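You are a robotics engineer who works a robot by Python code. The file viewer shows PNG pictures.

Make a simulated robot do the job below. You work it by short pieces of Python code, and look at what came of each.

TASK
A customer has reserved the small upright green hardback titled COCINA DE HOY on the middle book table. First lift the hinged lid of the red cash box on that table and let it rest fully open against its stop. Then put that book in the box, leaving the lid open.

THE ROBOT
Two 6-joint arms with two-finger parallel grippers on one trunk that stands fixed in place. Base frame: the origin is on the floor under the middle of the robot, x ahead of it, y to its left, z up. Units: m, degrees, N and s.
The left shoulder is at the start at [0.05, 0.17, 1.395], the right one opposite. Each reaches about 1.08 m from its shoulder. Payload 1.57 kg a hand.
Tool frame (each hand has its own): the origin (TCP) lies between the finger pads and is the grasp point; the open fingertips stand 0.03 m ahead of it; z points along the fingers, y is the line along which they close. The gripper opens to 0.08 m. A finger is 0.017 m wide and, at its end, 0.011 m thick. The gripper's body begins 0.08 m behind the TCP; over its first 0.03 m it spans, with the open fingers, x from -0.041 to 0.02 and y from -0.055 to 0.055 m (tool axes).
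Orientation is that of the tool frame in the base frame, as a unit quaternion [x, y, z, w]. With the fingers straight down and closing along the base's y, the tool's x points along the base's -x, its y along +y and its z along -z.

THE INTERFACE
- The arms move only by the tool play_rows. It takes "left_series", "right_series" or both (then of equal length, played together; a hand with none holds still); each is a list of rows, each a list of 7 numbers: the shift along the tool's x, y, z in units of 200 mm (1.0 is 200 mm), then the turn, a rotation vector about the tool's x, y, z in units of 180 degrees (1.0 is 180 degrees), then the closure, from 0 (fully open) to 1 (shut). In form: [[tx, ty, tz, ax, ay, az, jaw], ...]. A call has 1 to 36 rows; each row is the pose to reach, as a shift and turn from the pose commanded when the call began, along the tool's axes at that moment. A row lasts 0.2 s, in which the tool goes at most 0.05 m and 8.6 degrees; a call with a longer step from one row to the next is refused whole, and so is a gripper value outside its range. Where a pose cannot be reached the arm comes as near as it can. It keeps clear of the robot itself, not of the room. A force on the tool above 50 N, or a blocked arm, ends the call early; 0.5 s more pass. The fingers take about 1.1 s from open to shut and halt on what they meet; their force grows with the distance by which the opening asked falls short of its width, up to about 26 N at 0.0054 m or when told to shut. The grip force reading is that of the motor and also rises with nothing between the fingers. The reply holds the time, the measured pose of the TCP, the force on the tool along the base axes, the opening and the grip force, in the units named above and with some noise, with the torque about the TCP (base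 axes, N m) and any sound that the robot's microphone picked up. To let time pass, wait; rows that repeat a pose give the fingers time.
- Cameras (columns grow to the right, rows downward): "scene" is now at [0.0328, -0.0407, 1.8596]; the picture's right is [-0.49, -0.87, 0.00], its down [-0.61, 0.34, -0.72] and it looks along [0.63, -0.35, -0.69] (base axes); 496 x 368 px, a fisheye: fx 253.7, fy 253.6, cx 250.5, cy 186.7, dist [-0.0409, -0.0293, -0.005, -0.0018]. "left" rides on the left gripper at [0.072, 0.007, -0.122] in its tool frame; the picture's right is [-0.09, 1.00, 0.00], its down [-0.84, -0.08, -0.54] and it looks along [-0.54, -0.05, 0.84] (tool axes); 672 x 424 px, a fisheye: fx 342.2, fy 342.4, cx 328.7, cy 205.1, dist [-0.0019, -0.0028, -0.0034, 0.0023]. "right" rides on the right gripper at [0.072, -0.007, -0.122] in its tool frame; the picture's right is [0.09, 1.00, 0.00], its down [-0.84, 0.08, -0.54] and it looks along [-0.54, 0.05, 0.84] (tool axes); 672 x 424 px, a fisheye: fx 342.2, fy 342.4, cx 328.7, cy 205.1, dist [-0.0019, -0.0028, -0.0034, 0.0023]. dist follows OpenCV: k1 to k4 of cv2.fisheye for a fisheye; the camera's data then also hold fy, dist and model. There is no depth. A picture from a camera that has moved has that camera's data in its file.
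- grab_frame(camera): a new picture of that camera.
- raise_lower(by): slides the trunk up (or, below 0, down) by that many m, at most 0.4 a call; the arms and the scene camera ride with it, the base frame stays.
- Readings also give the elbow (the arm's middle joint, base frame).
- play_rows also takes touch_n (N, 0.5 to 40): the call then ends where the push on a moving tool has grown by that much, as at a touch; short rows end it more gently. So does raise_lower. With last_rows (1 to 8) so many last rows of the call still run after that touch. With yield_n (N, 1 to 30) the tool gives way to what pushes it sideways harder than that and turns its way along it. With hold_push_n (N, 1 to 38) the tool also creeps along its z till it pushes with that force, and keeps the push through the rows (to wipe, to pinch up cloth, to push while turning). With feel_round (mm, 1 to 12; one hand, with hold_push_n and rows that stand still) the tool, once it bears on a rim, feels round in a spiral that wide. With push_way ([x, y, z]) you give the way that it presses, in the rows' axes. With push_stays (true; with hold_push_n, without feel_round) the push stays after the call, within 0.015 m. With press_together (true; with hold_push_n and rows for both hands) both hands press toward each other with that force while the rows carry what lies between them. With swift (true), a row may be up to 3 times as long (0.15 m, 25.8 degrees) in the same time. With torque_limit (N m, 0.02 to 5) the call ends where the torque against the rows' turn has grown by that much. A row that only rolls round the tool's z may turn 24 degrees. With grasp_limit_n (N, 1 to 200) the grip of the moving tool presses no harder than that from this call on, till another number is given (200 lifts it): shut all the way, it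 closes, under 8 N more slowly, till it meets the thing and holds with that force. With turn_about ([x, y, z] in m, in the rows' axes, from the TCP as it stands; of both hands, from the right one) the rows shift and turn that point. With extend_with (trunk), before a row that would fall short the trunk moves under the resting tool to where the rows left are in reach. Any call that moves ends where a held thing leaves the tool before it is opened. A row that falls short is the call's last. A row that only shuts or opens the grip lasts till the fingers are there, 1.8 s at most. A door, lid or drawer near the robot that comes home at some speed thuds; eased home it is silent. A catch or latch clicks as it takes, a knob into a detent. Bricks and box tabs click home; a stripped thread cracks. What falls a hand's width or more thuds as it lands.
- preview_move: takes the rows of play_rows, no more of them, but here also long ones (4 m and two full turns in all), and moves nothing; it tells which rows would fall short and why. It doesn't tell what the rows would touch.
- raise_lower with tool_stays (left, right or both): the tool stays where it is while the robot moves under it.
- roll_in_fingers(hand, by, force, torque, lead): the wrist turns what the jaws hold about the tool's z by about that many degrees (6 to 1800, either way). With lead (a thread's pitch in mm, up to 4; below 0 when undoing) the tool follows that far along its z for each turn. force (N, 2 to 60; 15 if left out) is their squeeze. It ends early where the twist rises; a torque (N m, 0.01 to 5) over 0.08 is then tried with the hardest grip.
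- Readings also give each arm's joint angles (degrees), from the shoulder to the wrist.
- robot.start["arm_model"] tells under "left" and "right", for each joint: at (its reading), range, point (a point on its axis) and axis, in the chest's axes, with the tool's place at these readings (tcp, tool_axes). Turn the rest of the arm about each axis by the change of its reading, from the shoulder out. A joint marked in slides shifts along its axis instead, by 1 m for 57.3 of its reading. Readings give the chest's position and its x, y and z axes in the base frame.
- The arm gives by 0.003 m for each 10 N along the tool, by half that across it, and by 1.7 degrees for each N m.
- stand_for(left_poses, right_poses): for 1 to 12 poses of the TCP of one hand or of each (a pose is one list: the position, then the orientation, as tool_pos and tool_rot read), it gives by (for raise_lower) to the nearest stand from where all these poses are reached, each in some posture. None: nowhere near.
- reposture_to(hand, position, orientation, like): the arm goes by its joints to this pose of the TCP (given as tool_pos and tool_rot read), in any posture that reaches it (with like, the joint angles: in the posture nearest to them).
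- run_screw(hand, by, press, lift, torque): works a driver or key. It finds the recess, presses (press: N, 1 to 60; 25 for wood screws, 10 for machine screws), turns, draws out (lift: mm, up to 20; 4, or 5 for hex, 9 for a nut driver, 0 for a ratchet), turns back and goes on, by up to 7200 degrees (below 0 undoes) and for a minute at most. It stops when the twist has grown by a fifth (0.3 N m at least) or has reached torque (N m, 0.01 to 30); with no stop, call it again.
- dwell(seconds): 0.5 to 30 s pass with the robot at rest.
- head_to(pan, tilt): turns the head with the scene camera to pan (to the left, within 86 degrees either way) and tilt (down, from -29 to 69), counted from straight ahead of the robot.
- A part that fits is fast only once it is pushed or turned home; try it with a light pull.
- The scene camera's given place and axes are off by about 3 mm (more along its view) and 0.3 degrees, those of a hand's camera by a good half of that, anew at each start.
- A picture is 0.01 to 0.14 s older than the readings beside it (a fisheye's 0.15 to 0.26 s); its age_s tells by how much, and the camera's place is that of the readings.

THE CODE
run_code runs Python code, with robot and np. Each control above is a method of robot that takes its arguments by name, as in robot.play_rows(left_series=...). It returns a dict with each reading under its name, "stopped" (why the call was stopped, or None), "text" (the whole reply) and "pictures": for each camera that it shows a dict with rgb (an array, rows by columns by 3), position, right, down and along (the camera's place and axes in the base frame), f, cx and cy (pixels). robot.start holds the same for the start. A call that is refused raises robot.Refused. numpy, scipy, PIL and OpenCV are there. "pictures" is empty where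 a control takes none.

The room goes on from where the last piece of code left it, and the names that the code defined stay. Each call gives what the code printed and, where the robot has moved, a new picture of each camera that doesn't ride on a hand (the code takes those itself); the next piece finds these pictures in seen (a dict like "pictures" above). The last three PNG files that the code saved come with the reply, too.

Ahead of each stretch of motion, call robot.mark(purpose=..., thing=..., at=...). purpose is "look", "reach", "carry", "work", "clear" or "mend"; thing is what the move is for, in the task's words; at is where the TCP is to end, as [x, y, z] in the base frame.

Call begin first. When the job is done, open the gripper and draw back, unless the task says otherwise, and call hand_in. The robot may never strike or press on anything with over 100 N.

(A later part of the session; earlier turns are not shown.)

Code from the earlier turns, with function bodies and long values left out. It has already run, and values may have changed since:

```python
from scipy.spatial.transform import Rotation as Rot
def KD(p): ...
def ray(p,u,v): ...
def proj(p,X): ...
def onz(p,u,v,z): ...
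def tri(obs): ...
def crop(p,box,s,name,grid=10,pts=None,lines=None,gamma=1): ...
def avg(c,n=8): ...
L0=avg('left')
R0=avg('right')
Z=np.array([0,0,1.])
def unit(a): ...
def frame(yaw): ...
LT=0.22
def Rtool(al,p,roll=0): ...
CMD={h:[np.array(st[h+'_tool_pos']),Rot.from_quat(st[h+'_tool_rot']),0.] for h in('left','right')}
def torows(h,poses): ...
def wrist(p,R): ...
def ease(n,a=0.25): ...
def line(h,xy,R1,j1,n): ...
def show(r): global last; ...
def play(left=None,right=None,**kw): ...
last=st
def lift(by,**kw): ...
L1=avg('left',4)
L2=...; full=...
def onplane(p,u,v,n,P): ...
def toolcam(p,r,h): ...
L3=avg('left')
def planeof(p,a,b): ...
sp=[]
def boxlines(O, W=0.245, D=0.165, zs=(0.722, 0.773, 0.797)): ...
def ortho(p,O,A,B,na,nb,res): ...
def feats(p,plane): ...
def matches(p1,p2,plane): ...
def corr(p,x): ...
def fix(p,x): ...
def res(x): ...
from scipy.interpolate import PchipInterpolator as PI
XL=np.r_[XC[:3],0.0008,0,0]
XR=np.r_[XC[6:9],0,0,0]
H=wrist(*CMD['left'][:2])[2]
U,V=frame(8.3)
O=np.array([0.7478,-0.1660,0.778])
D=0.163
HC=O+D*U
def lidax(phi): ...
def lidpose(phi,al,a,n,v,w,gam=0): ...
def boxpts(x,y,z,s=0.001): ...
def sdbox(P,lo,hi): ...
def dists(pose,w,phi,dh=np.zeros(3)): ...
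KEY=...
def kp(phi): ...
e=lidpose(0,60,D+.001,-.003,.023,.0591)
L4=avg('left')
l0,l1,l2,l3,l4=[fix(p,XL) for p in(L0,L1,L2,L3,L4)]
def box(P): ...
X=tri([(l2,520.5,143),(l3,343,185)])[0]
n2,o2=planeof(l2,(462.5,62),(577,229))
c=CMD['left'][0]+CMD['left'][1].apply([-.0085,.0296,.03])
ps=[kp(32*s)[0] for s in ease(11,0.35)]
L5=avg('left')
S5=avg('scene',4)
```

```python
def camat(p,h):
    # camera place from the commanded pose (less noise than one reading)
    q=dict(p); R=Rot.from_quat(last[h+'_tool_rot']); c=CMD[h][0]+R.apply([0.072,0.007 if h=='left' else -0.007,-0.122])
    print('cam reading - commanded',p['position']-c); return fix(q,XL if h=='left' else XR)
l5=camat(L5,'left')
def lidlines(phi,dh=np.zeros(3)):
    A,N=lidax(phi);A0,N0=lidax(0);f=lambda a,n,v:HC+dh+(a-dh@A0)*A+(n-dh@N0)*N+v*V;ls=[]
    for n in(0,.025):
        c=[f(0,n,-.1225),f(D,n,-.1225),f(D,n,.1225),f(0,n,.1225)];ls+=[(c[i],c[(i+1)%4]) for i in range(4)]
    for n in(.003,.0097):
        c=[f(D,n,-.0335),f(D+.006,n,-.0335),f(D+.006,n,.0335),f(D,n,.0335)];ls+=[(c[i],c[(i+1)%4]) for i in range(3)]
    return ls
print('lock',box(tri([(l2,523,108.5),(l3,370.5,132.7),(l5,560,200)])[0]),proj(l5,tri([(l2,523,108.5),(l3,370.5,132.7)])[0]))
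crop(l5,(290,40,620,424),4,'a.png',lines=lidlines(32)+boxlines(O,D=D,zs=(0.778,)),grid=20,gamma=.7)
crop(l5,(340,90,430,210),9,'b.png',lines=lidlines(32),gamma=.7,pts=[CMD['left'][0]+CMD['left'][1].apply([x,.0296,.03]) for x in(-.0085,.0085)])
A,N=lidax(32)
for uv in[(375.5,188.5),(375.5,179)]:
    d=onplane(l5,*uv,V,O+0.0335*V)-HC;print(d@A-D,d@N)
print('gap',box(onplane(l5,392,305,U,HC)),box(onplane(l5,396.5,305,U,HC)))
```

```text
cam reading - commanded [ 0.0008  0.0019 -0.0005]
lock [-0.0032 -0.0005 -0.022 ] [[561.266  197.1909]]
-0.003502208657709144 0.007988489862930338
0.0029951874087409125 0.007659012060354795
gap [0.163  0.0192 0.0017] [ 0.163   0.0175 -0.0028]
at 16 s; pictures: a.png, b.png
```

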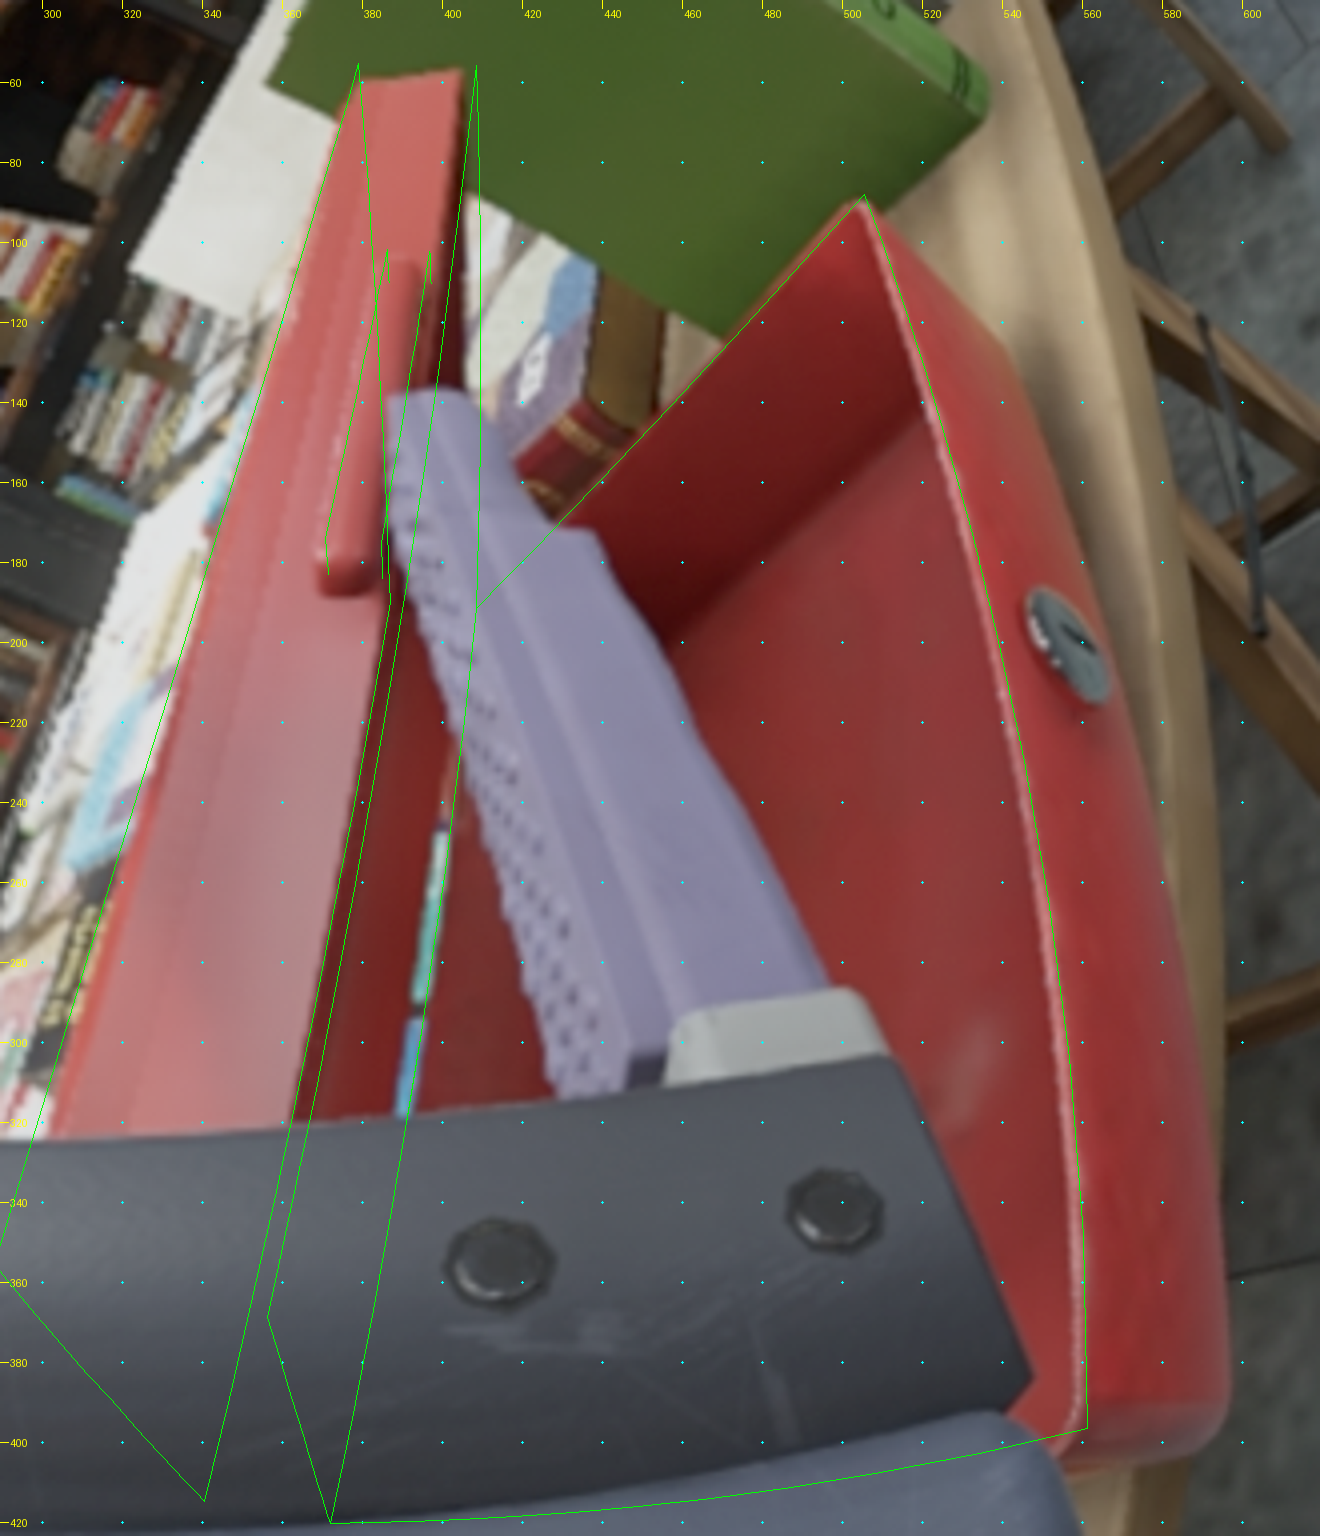

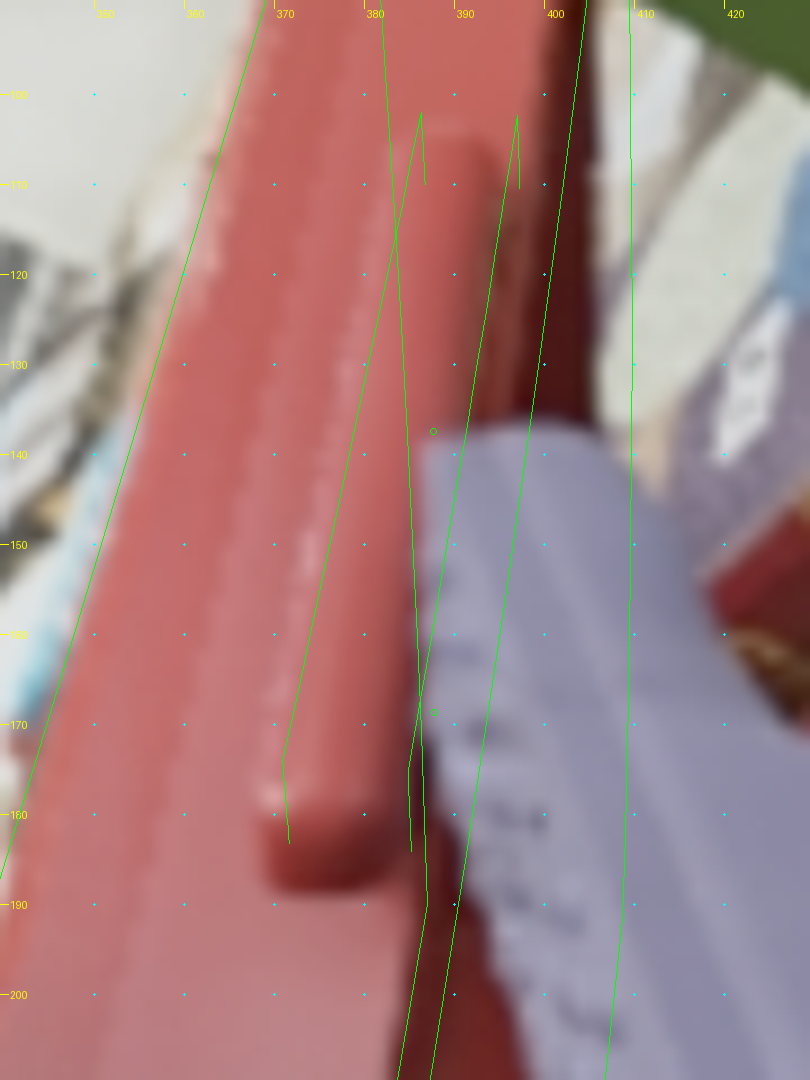

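```python
KEY[3,2]=.0018; KI=PI(KEY[:,0],KEY[:,1:])
ps=[kp(32+44*s)[0] for s in ease(12,0.3)]
r=play(left=ps)
L6=avg('left');S6=avg('scene',4)
full(L6,'a.png');crop(S6,(90,70,290,200),6,'c.png',grid=20)
l6=camat(L6,'left');crop(l6,(200,0,672,424),3,'b.png',lines=lidlines(76)+boxlines(O,D=D,zs=(0.778,)),grid=20,gamma=.7)
```

```text
left 12 rows, max step 0.0152 6.5
stopped: None t 18.6 chest [-0.0004, 0.0004, 0.8743]
left [ 0.8787 -0.0701  0.9493] err [-0.0002  0.0007  0.0013] [-0.33  0.1   0.18] F [0.1, 0.8, -0.5] T [-0.05, 0.01, -0.02] w 0.0497 0.3 J [-2.6, 0.0, 10.8, 11.7, 110.3, -78.2, 73.1]
right [ 0.5002 -0.3999  0.653 ] err [-0.0003 -0.0006 -0.0004] [0.   0.11 0.  ] F [0.2, 0.3, 0.4] T [0.0, -0.02, -0.02] w 0.0799 0.0 J [27.0, 0.0, 3.4, 2.6, 0.0, -90.0, -27.0]
>> left joints allow a turn about the tool's z of: [240.0, -100.0]
cam reading - commanded [0.0017 0.0004 0.0008]
at 19 s; pictures: scene, a.png, c.png, b.png
```

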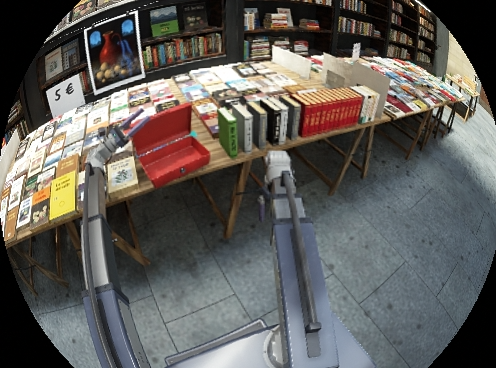

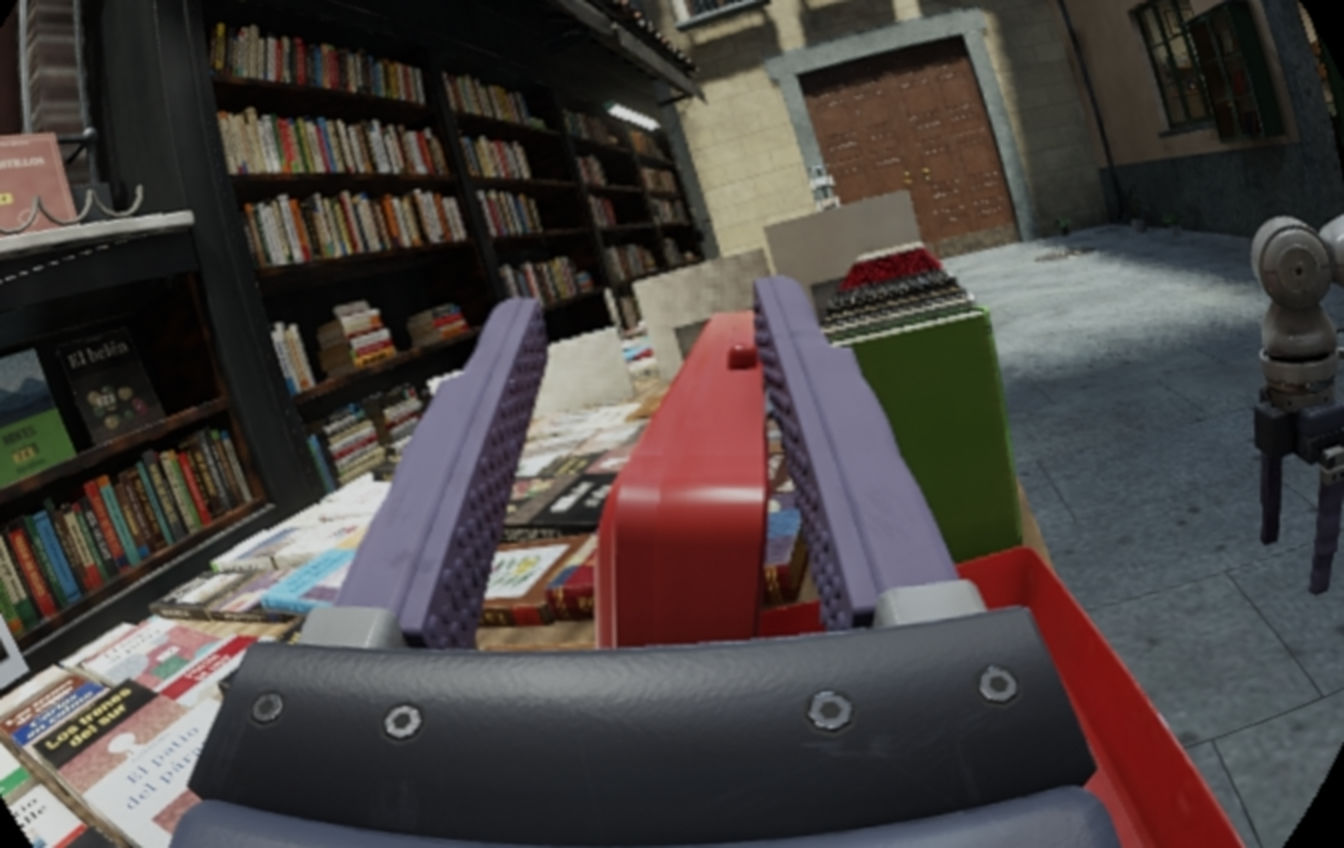

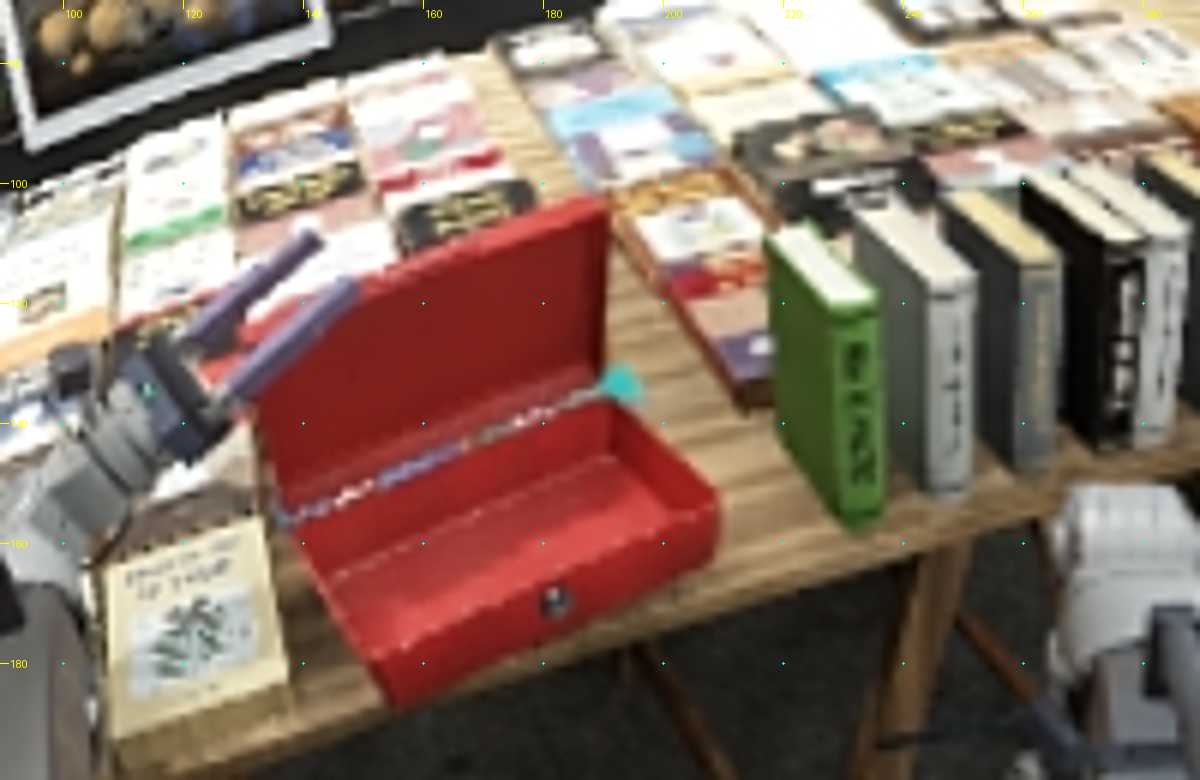

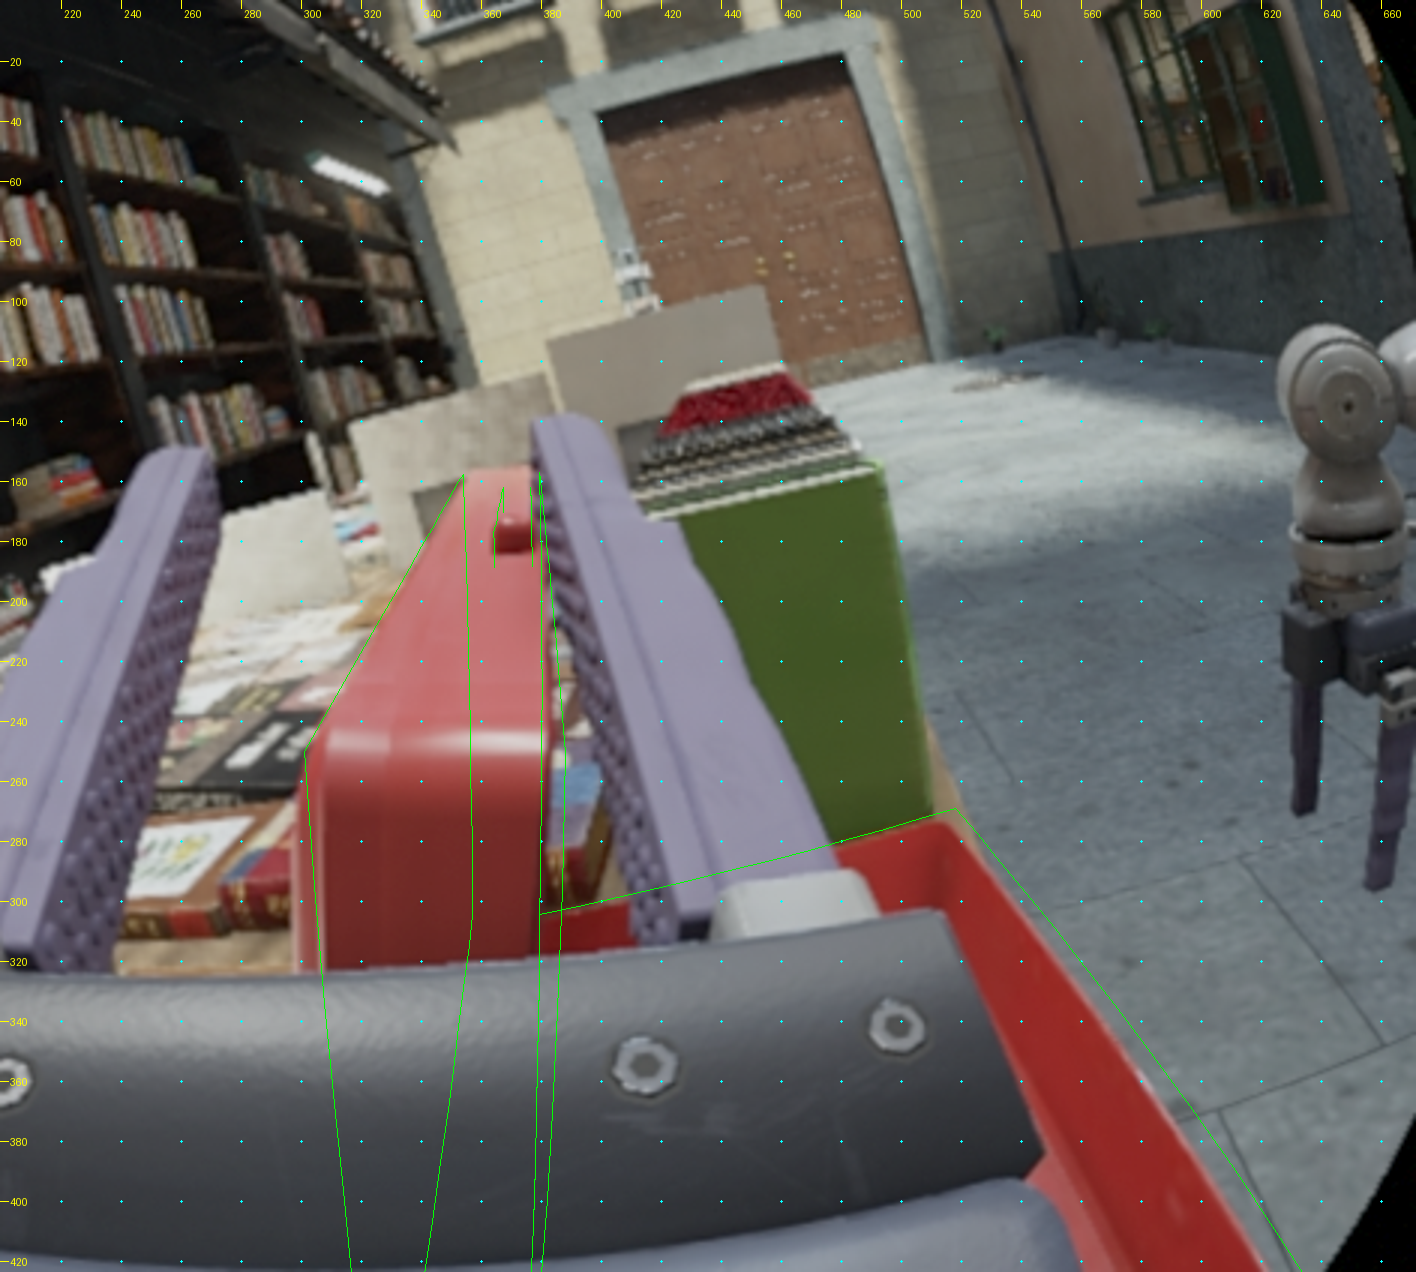

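```python
KEY[6,5]=.049;KEY[7,0]=94;KI=PI(KEY[:,0],KEY[:,1:])
ps=[kp(76+18*s)[0] for s in ease(11,0.4)]
r=play(left=ps)
L7=avg('left');S7=avg('scene',4)
crop(S7,(90,70,290,200),6,'c.png',grid=20)
l7=camat(L7,'left');crop(l7,(100,60,600,424),3,'b.png',lines=lidlines(94)+boxlines(O,D=D,zs=(0.778,)),grid=20,gamma=.7)
```

```text
left 11 rows, max step 0.0106 2.19
stopped: None t 21.3 chest [-0.0003, 0.0004, 0.8743]
left [ 0.9503 -0.055   0.942 ] err [ 0.002   0.0013 -0.0004] [-0.1  -0.17  0.02] F [-0.5, 0.0, -0.8] T [-0.01, -0.03, 0.02] w 0.078 0.1 J [-1.3, 0.0, 12.8, 13.6, 108.5, -79.0, 90.6]
right [ 0.5002 -0.3999  0.653 ] err [-0.0003 -0.0006 -0.0004] [0.   0.11 0.  ] F [0.1, -0.3, 0.7] T [0.01, 0.0, -0.01] w 0.0799 0.0 J [27.0, 0.0, 3.4, 2.6, 0.0, -90.0, -27.0]
>> left joints allow a turn about the tool's z of: [260.0, -80.0]
cam reading - commanded [0.0026 0.0002 0.0001]
at 21 s; pictures: scene, c.png, b.png
```

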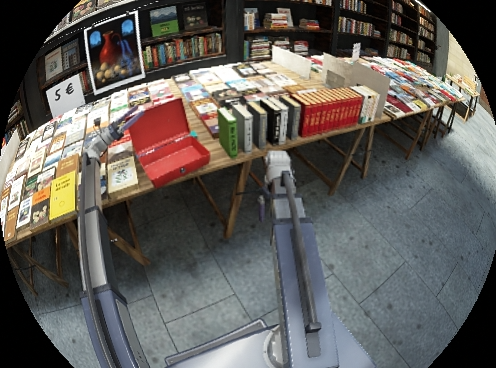

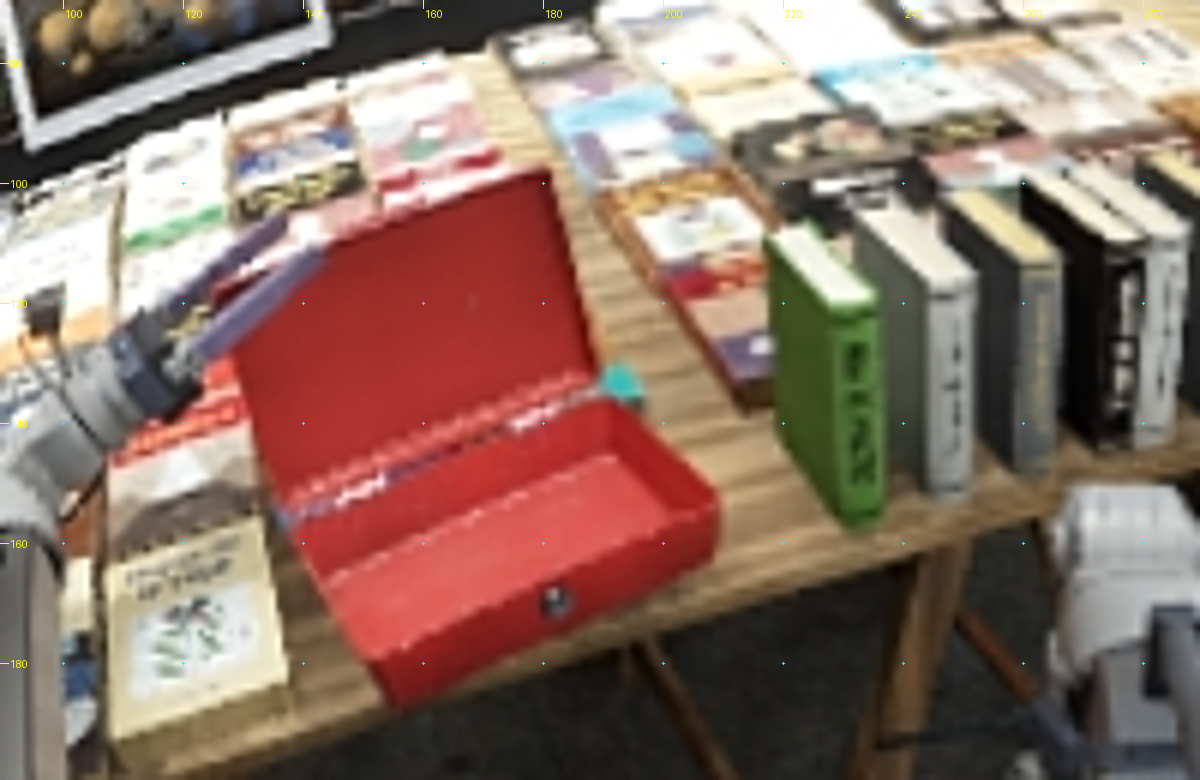

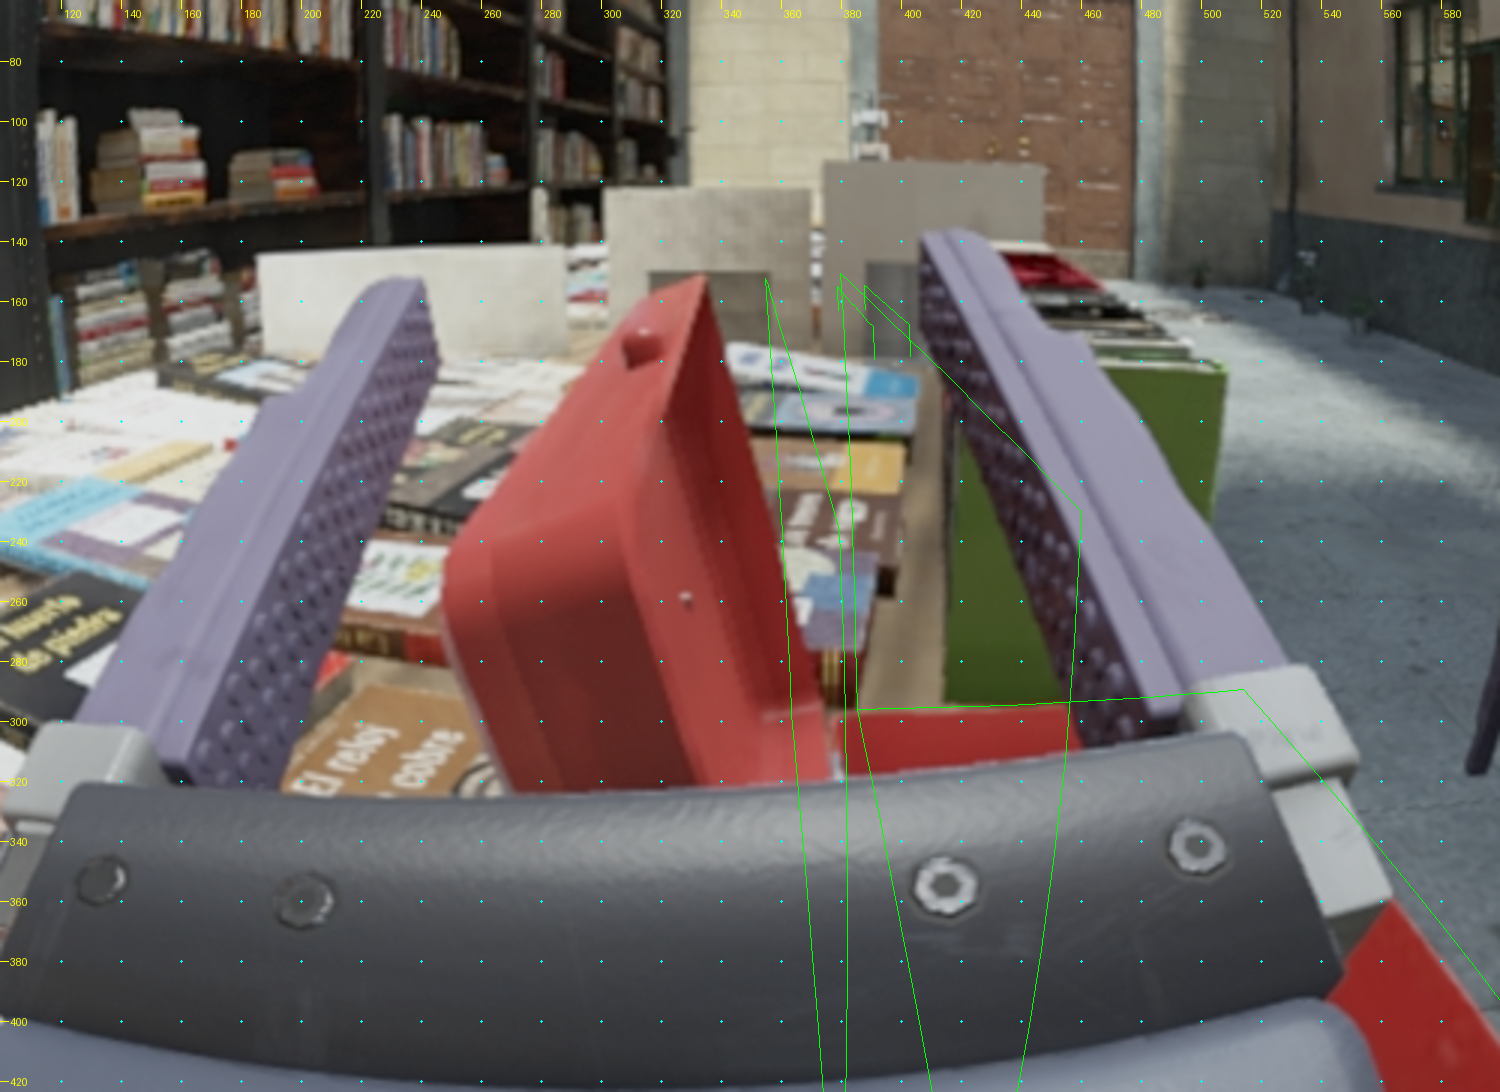

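```python
d=onplane(l7,333.5,151.5,V,O-0.115*V)-HC;print('lid far',np.degrees(np.arctan2(d[2],-d@U)),np.hypot(d[2],d@U))
a=onplane(l7,308,250,V,O+0.1225*V);b=onplane(l7,331,320,V,O+0.1225*V);d=a-b;print('lid side',np.degrees(np.arctan2(d[2],-d@U)),box(a),box(b))
a=onplane(l7,337,162,V,O-0.1225*V);b=onplane(l7,372,292,V,O-0.1225*V);d=a-b;print('lid side far',np.degrees(np.arctan2(d[2],-d@U)),box(a),box(b))
print((dists(CMD['left'],.078,108.5)*1000).round(1))
r0=fix(R0,XR)
print('top back left',tri([(l0,32.5,180.5),(r0,323,297),(l3,181,83),(l2,291.5,58),(l5,356.5,60.5)]))
print('top back right',tri([(l0,23.5,182),(r0,306,295.5)]))
print('top front left',tri([(l0,12,120),(r0,333,246),(l6,492,156.5),(l7,506,184)]))
print('bottom back left',tri([(l0,81.5,142),(l1,565,48)]))
print('bottom front left',tri([(l0,67,92),(r0,332,189),(l5,535,69)]))
print('grey top left',onz(r0,286,294,.892),onz(r0,292,240,.892))
def bez(P,s):
    P=[np.array(p,float) for p in P]
    while len(P)>1:P=[a+(b-a)*s for a,b in zip(P,P[1:])]
    return P[0]
p0,Rr,j0=CMD['left'];Rend=Rtool(78,0,95);rv=(Rr.inv()*Rend).as_rotvec()
if np.linalg.norm(rv)>1: Rend=Rtool(78,0,-95);rv=(Rr.inv()*Rend).as_rotvec()
ps=[]
for s in ease(15,0.3):
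    q=bez([p0,p0+0.22*V+0.01*U,[0.86,0.22,0],[0.66,0.24,0]],s);k=np.clip((s-0.15)/0.85,0,1);R=Rr*Rot.from_rotvec(rv*(3*k*k-2*k**3))
    ps.append((np.r_[q[:2],H+LT*R.apply(Z)[2]],R,0.))
    print(ps[-1][0],wrist(*ps[-1][:2]),(dists(ps[-1],.078,108.5)[:,0]*1000).round(0))
print(robot.preview_move(left_series=torows('left',ps))['text'])
```

```text
lid far 109.39487384637803 0.17235362908375063
lid side 104.92106217578106 [0.2206 0.1225 0.1565] [0.2139 0.1225 0.1314]
lid side far 104.88696051056841 [ 0.2171 -0.1225  0.1512] [ 0.1784 -0.1225  0.0056]
[[ 36.   46.8]
 [ 11.2  32. ]
 [ 20.2 117.5]]
top back left (array([ 0.8798, -0.373 ,  0.8942]), [0.0016, 0.0023, 0.0012, 0.0019, 0.0021])
top back right (array([ 0.8779, -0.4037,  0.8947]), [0.0019, 0.0019])
top front left (array([ 0.7637, -0.3698,  0.8924]), [0.0014, 0.0028, 0.0012, 0.0037])
bottom back left (array([ 0.8803, -0.375 ,  0.7239]), [0.0007, 0.0007])
bottom front left (array([ 0.7618, -0.3704,  0.7249]), [0.0036, 0.0037, 0.0013])
grey top left [ 0.8786 -0.4381  0.892 ] [ 0.7559 -0.4312  0.892 ]
[ 0.9473 -0.0466  0.9424] [0.9099 0.1592 0.8743] [36. 12. 30.]
[ 0.9441 -0.0201  0.9424] [0.9067 0.1857 0.8743] [38. 14. 57.]
[0.9381 0.0173 0.9424] [0.9007 0.2231 0.8743] [41. 21. 94.]
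[0.9288 0.0579 0.9417] [0.891  0.2639 0.8743] [ 60.  46. 136.]
[0.9163 0.0955 0.9378] [0.876  0.3022 0.8743] [ 93.  83. 176.]
[0.9007 0.1277 0.9312] [0.8562 0.3355 0.8743] [126. 117. 213.]
[0.8817 0.1549 0.9225] [0.832  0.3637 0.8743] [157. 147. 245.]
[0.8589 0.1774 0.9127] [0.8035 0.3869 0.8743] [185. 174. 275.]
[0.8322 0.1959 0.9024] [0.7709 0.4053 0.8743] [212. 199. 302.]
[0.801  0.2108 0.8926] [0.7343 0.4196 0.8743] [239. 223. 328.]
[0.7652 0.2224 0.8841] [0.694  0.4303 0.8743] [268. 247. 352.]
[0.7272 0.2308 0.8781] [0.6528 0.4379 0.8743] [297. 271. 376.]
[0.6928 0.2362 0.8752] [0.6169 0.4427 0.8743] [324. 293. 396.]
[0.6686 0.2391 0.8744] [0.5923 0.4455 0.8743] [344. 308. 410.]
[0.66   0.24   0.8743] [0.5837 0.4463 0.8743] [350. 314. 415.]
left 15 rows, max step 0.0417 3.08
every row is in reach
at 21 s; pictures: scene
```

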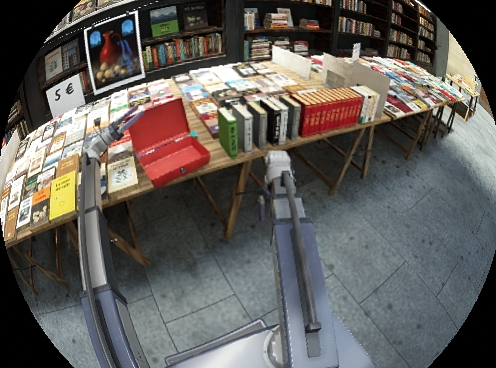

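```python
robot.mark(purpose='clear',thing='hinged lid of the red cash box',at=ps[-1][0].tolist())
r=play(left=ps)
L8=avg('left');S8=avg('scene',4)
def Rbook(yaw,tilt=0):
    return Rot.from_euler('z',yaw,degrees=True)*Rot.from_euler('x',-tilt,degrees=True)*Rot.from_quat([0,1,0,0])
if not r['stopped']:
    CMD['right'][0]=np.array([0.5002,-0.3999,0.6531]);CMD['right'][1]=Rot.from_quat(last['right_tool_rot'])
    robot.mark(purpose='reach',thing='green hardback COCINA DE HOY',at=[0.819,-0.387,0.886])
    r=lift(0.30)
    R8=avg('right');L9=avg('left')
    ps=line('right',[0.819,-0.387],Rbook(-1.5),0.27,11)
    r=play(right=ps)
    R9=avg('right');L10=avg('left')
    full(R9,'a.png');full(L10,'b.png');full(R8,'c.png')
```

```text
left 15 rows, max step 0.0417 3.08
stopped: None t 25.3 chest [-0.0007, 0.0007, 0.8743]
left [0.6577 0.2398 0.8741] err [-0.0023 -0.0002 -0.0002] [-0.04 -0.   -0.13] F [1.2, -0.1, -0.3] T [0.0, 0.02, 0.01] w 0.078 0.0 J [27.4, 0.0, 5.4, 6.1, 90.1, -97.2, 95.2]
right [ 0.5    -0.3997  0.6533] err [-0.0005 -0.0004 -0.0001] [0.   0.11 0.  ] F [0.1, -0.5, 0.7] T [-0.02, 0.0, 0.0] w 0.0799 0.1 J [27.0, 0.0, 3.4, 2.6, 0.0, -90.0, -27.0]
>> left joints allow a turn about the tool's z of: [260.0, -70.0]
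stopped: None t 29.1 chest [0.0003, 0.0014, 1.1732]
left [0.6593 0.2385 1.1747] err [-0.0007 -0.0015  0.0004] [-0.15  0.27 -0.06] F [-0.4, 0.1, 0.7] T [0.0, -0.03, -0.01] w 0.078 0.0 J [27.3, 0.0, 5.4, 6.1, 90.1, -97.1, 95.2]
right [ 0.5016 -0.3993  0.9526] err [ 0.0014  0.0006 -0.0005] [0. 0. 0.] F [-0.1, 0.6, -0.4] T [0.0, 0.01, -0.01] w 0.0799 0.2 J [26.9, 0.0, 3.4, 2.6, 0.0, -90.0, -26.9]
right 11 rows, max step 0.0354 0.17
stopped: None t 32.0 chest [0.0007, 0.0015, 1.1732]
left [0.6599 0.2384 1.1745] err [-0.0001 -0.0016  0.0002] [-0.24  0.14 -0.06] F [0.3, -0.2, 0.5] T [-0.02, -0.02, -0.01] w 0.078 0.1 J [27.4, 0.0, 5.4, 6.1, 90.2, -97.2, 95.2]
right [ 0.8208 -0.3845  0.9525] err [ 0.0018  0.0025 -0.0006] [-0.23 -0.11 -0.22] F [0.8, 0.8, 0.5] T [0.04, 0.0, 0.0] w 0.0576 0.1 J [15.5, 0.0, 11.8, 11.1, -0.1, -89.8, -13.8]
>> right joints allow a turn about the tool's z of: [180.0, -150.0]
at 32 s; pictures: scene, a.png, b.png, c.png
```

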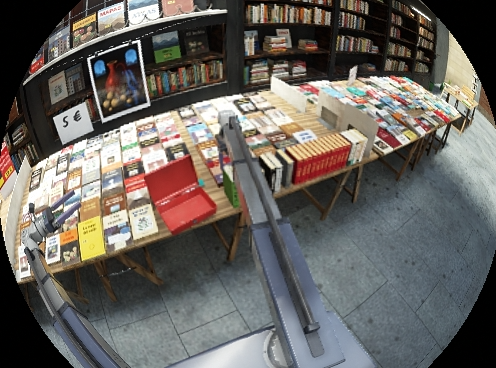

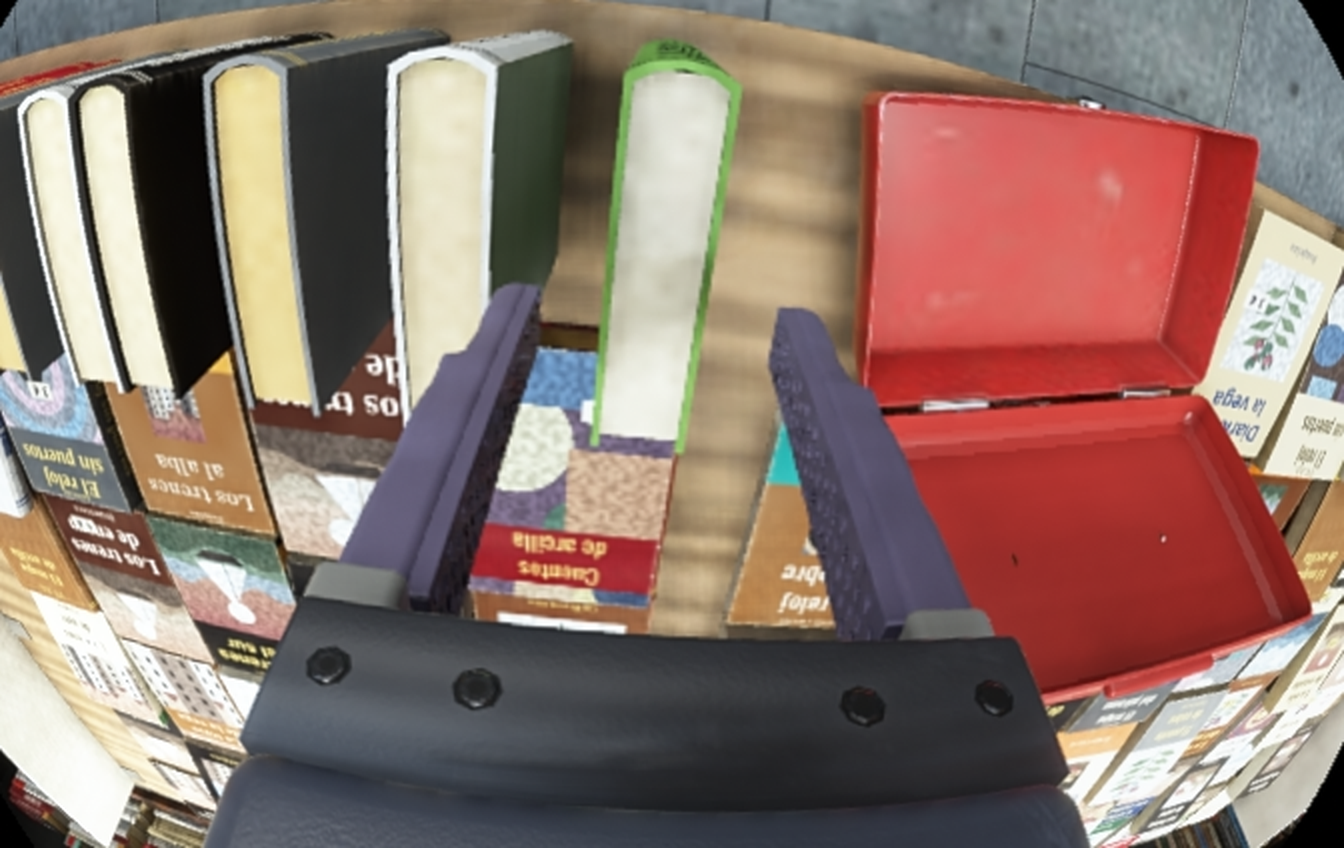

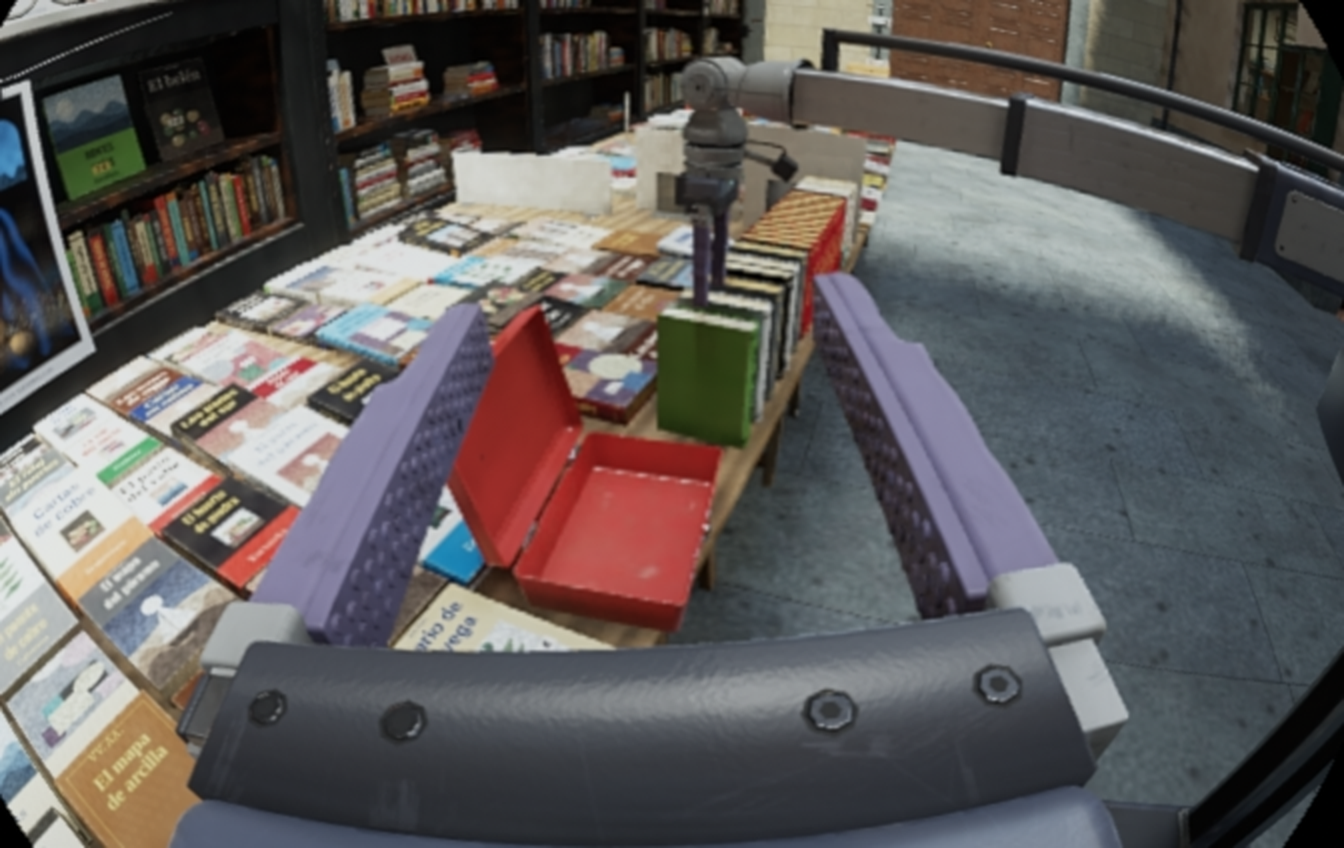

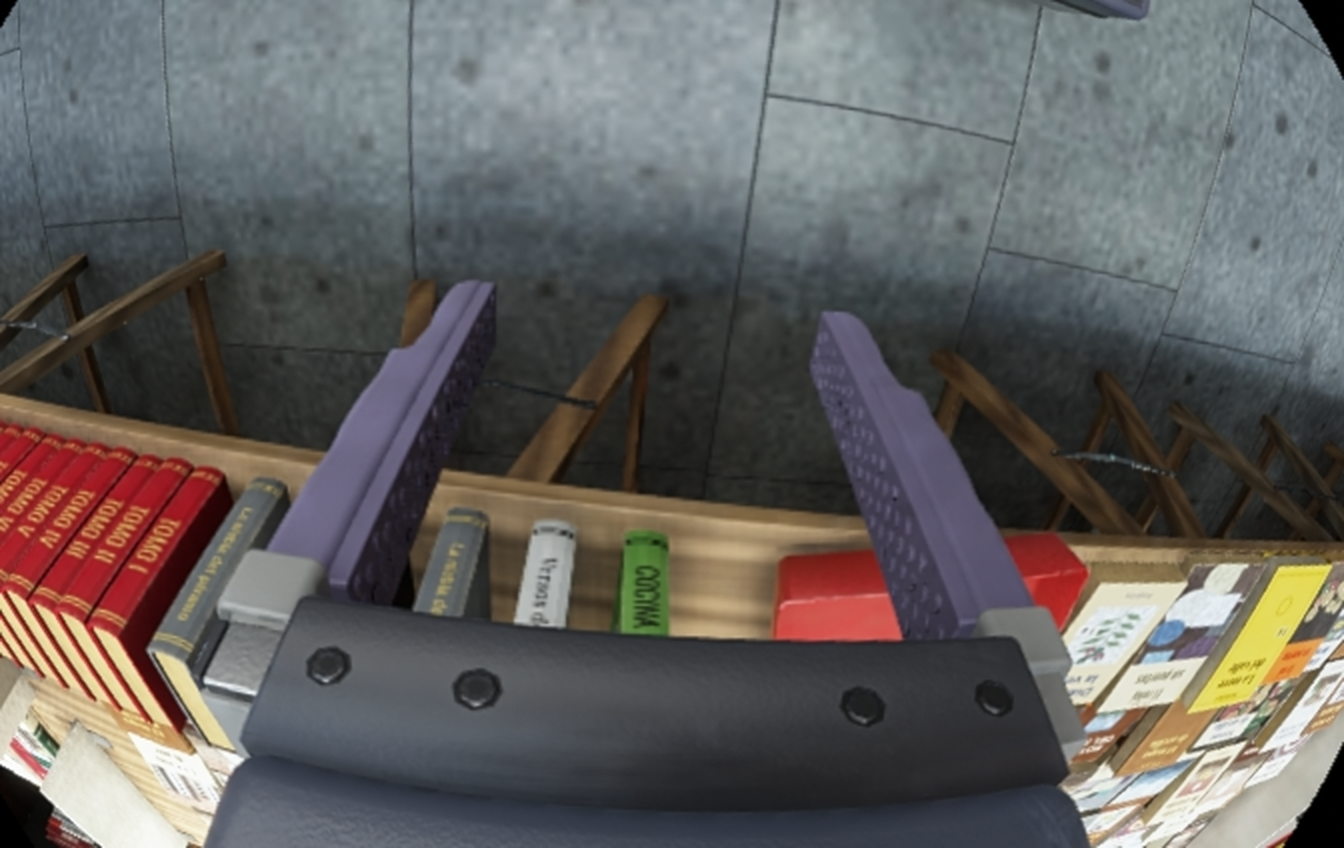

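```python
r9=camat(R9,'right');l10=camat(L10,'left')
print('tbl',tri([(r9,340.5,226),(l3,181,83),(l2,291.5,58),(l5,356.5,60.5)]))
for nm,uv in dict(backR=(295.5,222),backL=(342.5,226),frontR=(311.5,38),frontL=(371,43),spine=(342,29.5),greyF=(249,31),greyM=(245,145)).items(): print(nm,onz(r9,*uv,.893))
c=CMD['right'];print('tips',onz(r9,270.5,143.5,.9225),onz(r9,389.5,155,.9225))
crop(R9,(410,30,650,230),6,'a.png',gamma=.8);crop(L10,(215,140,400,325),7,'b.png',gamma=.7)
```

```text
cam reading - commanded [ 0.0029  0.0028 -0.002 ]
cam reading - commanded [-0.0003 -0.0004 -0.002 ]
tbl (array([ 0.8803, -0.3729,  0.8942]), [0.0004, 0.0008, 0.0023, 0.0017])
backR [ 0.8799 -0.4025  0.893 ]
backL [ 0.8809 -0.3718  0.893 ]
frontR [ 0.7653 -0.3974  0.893 ]
frontL [ 0.7655 -0.3669  0.893 ]
spine [ 0.7597 -0.3823  0.893 ]
greyF [ 0.7622 -0.4298  0.893 ]
greyM [ 0.8275 -0.433   0.893 ]
tips [ 0.8134 -0.4131  0.9225] [ 0.8154 -0.3555  0.9225]
at 32 s; pictures: a.png, b.png
```

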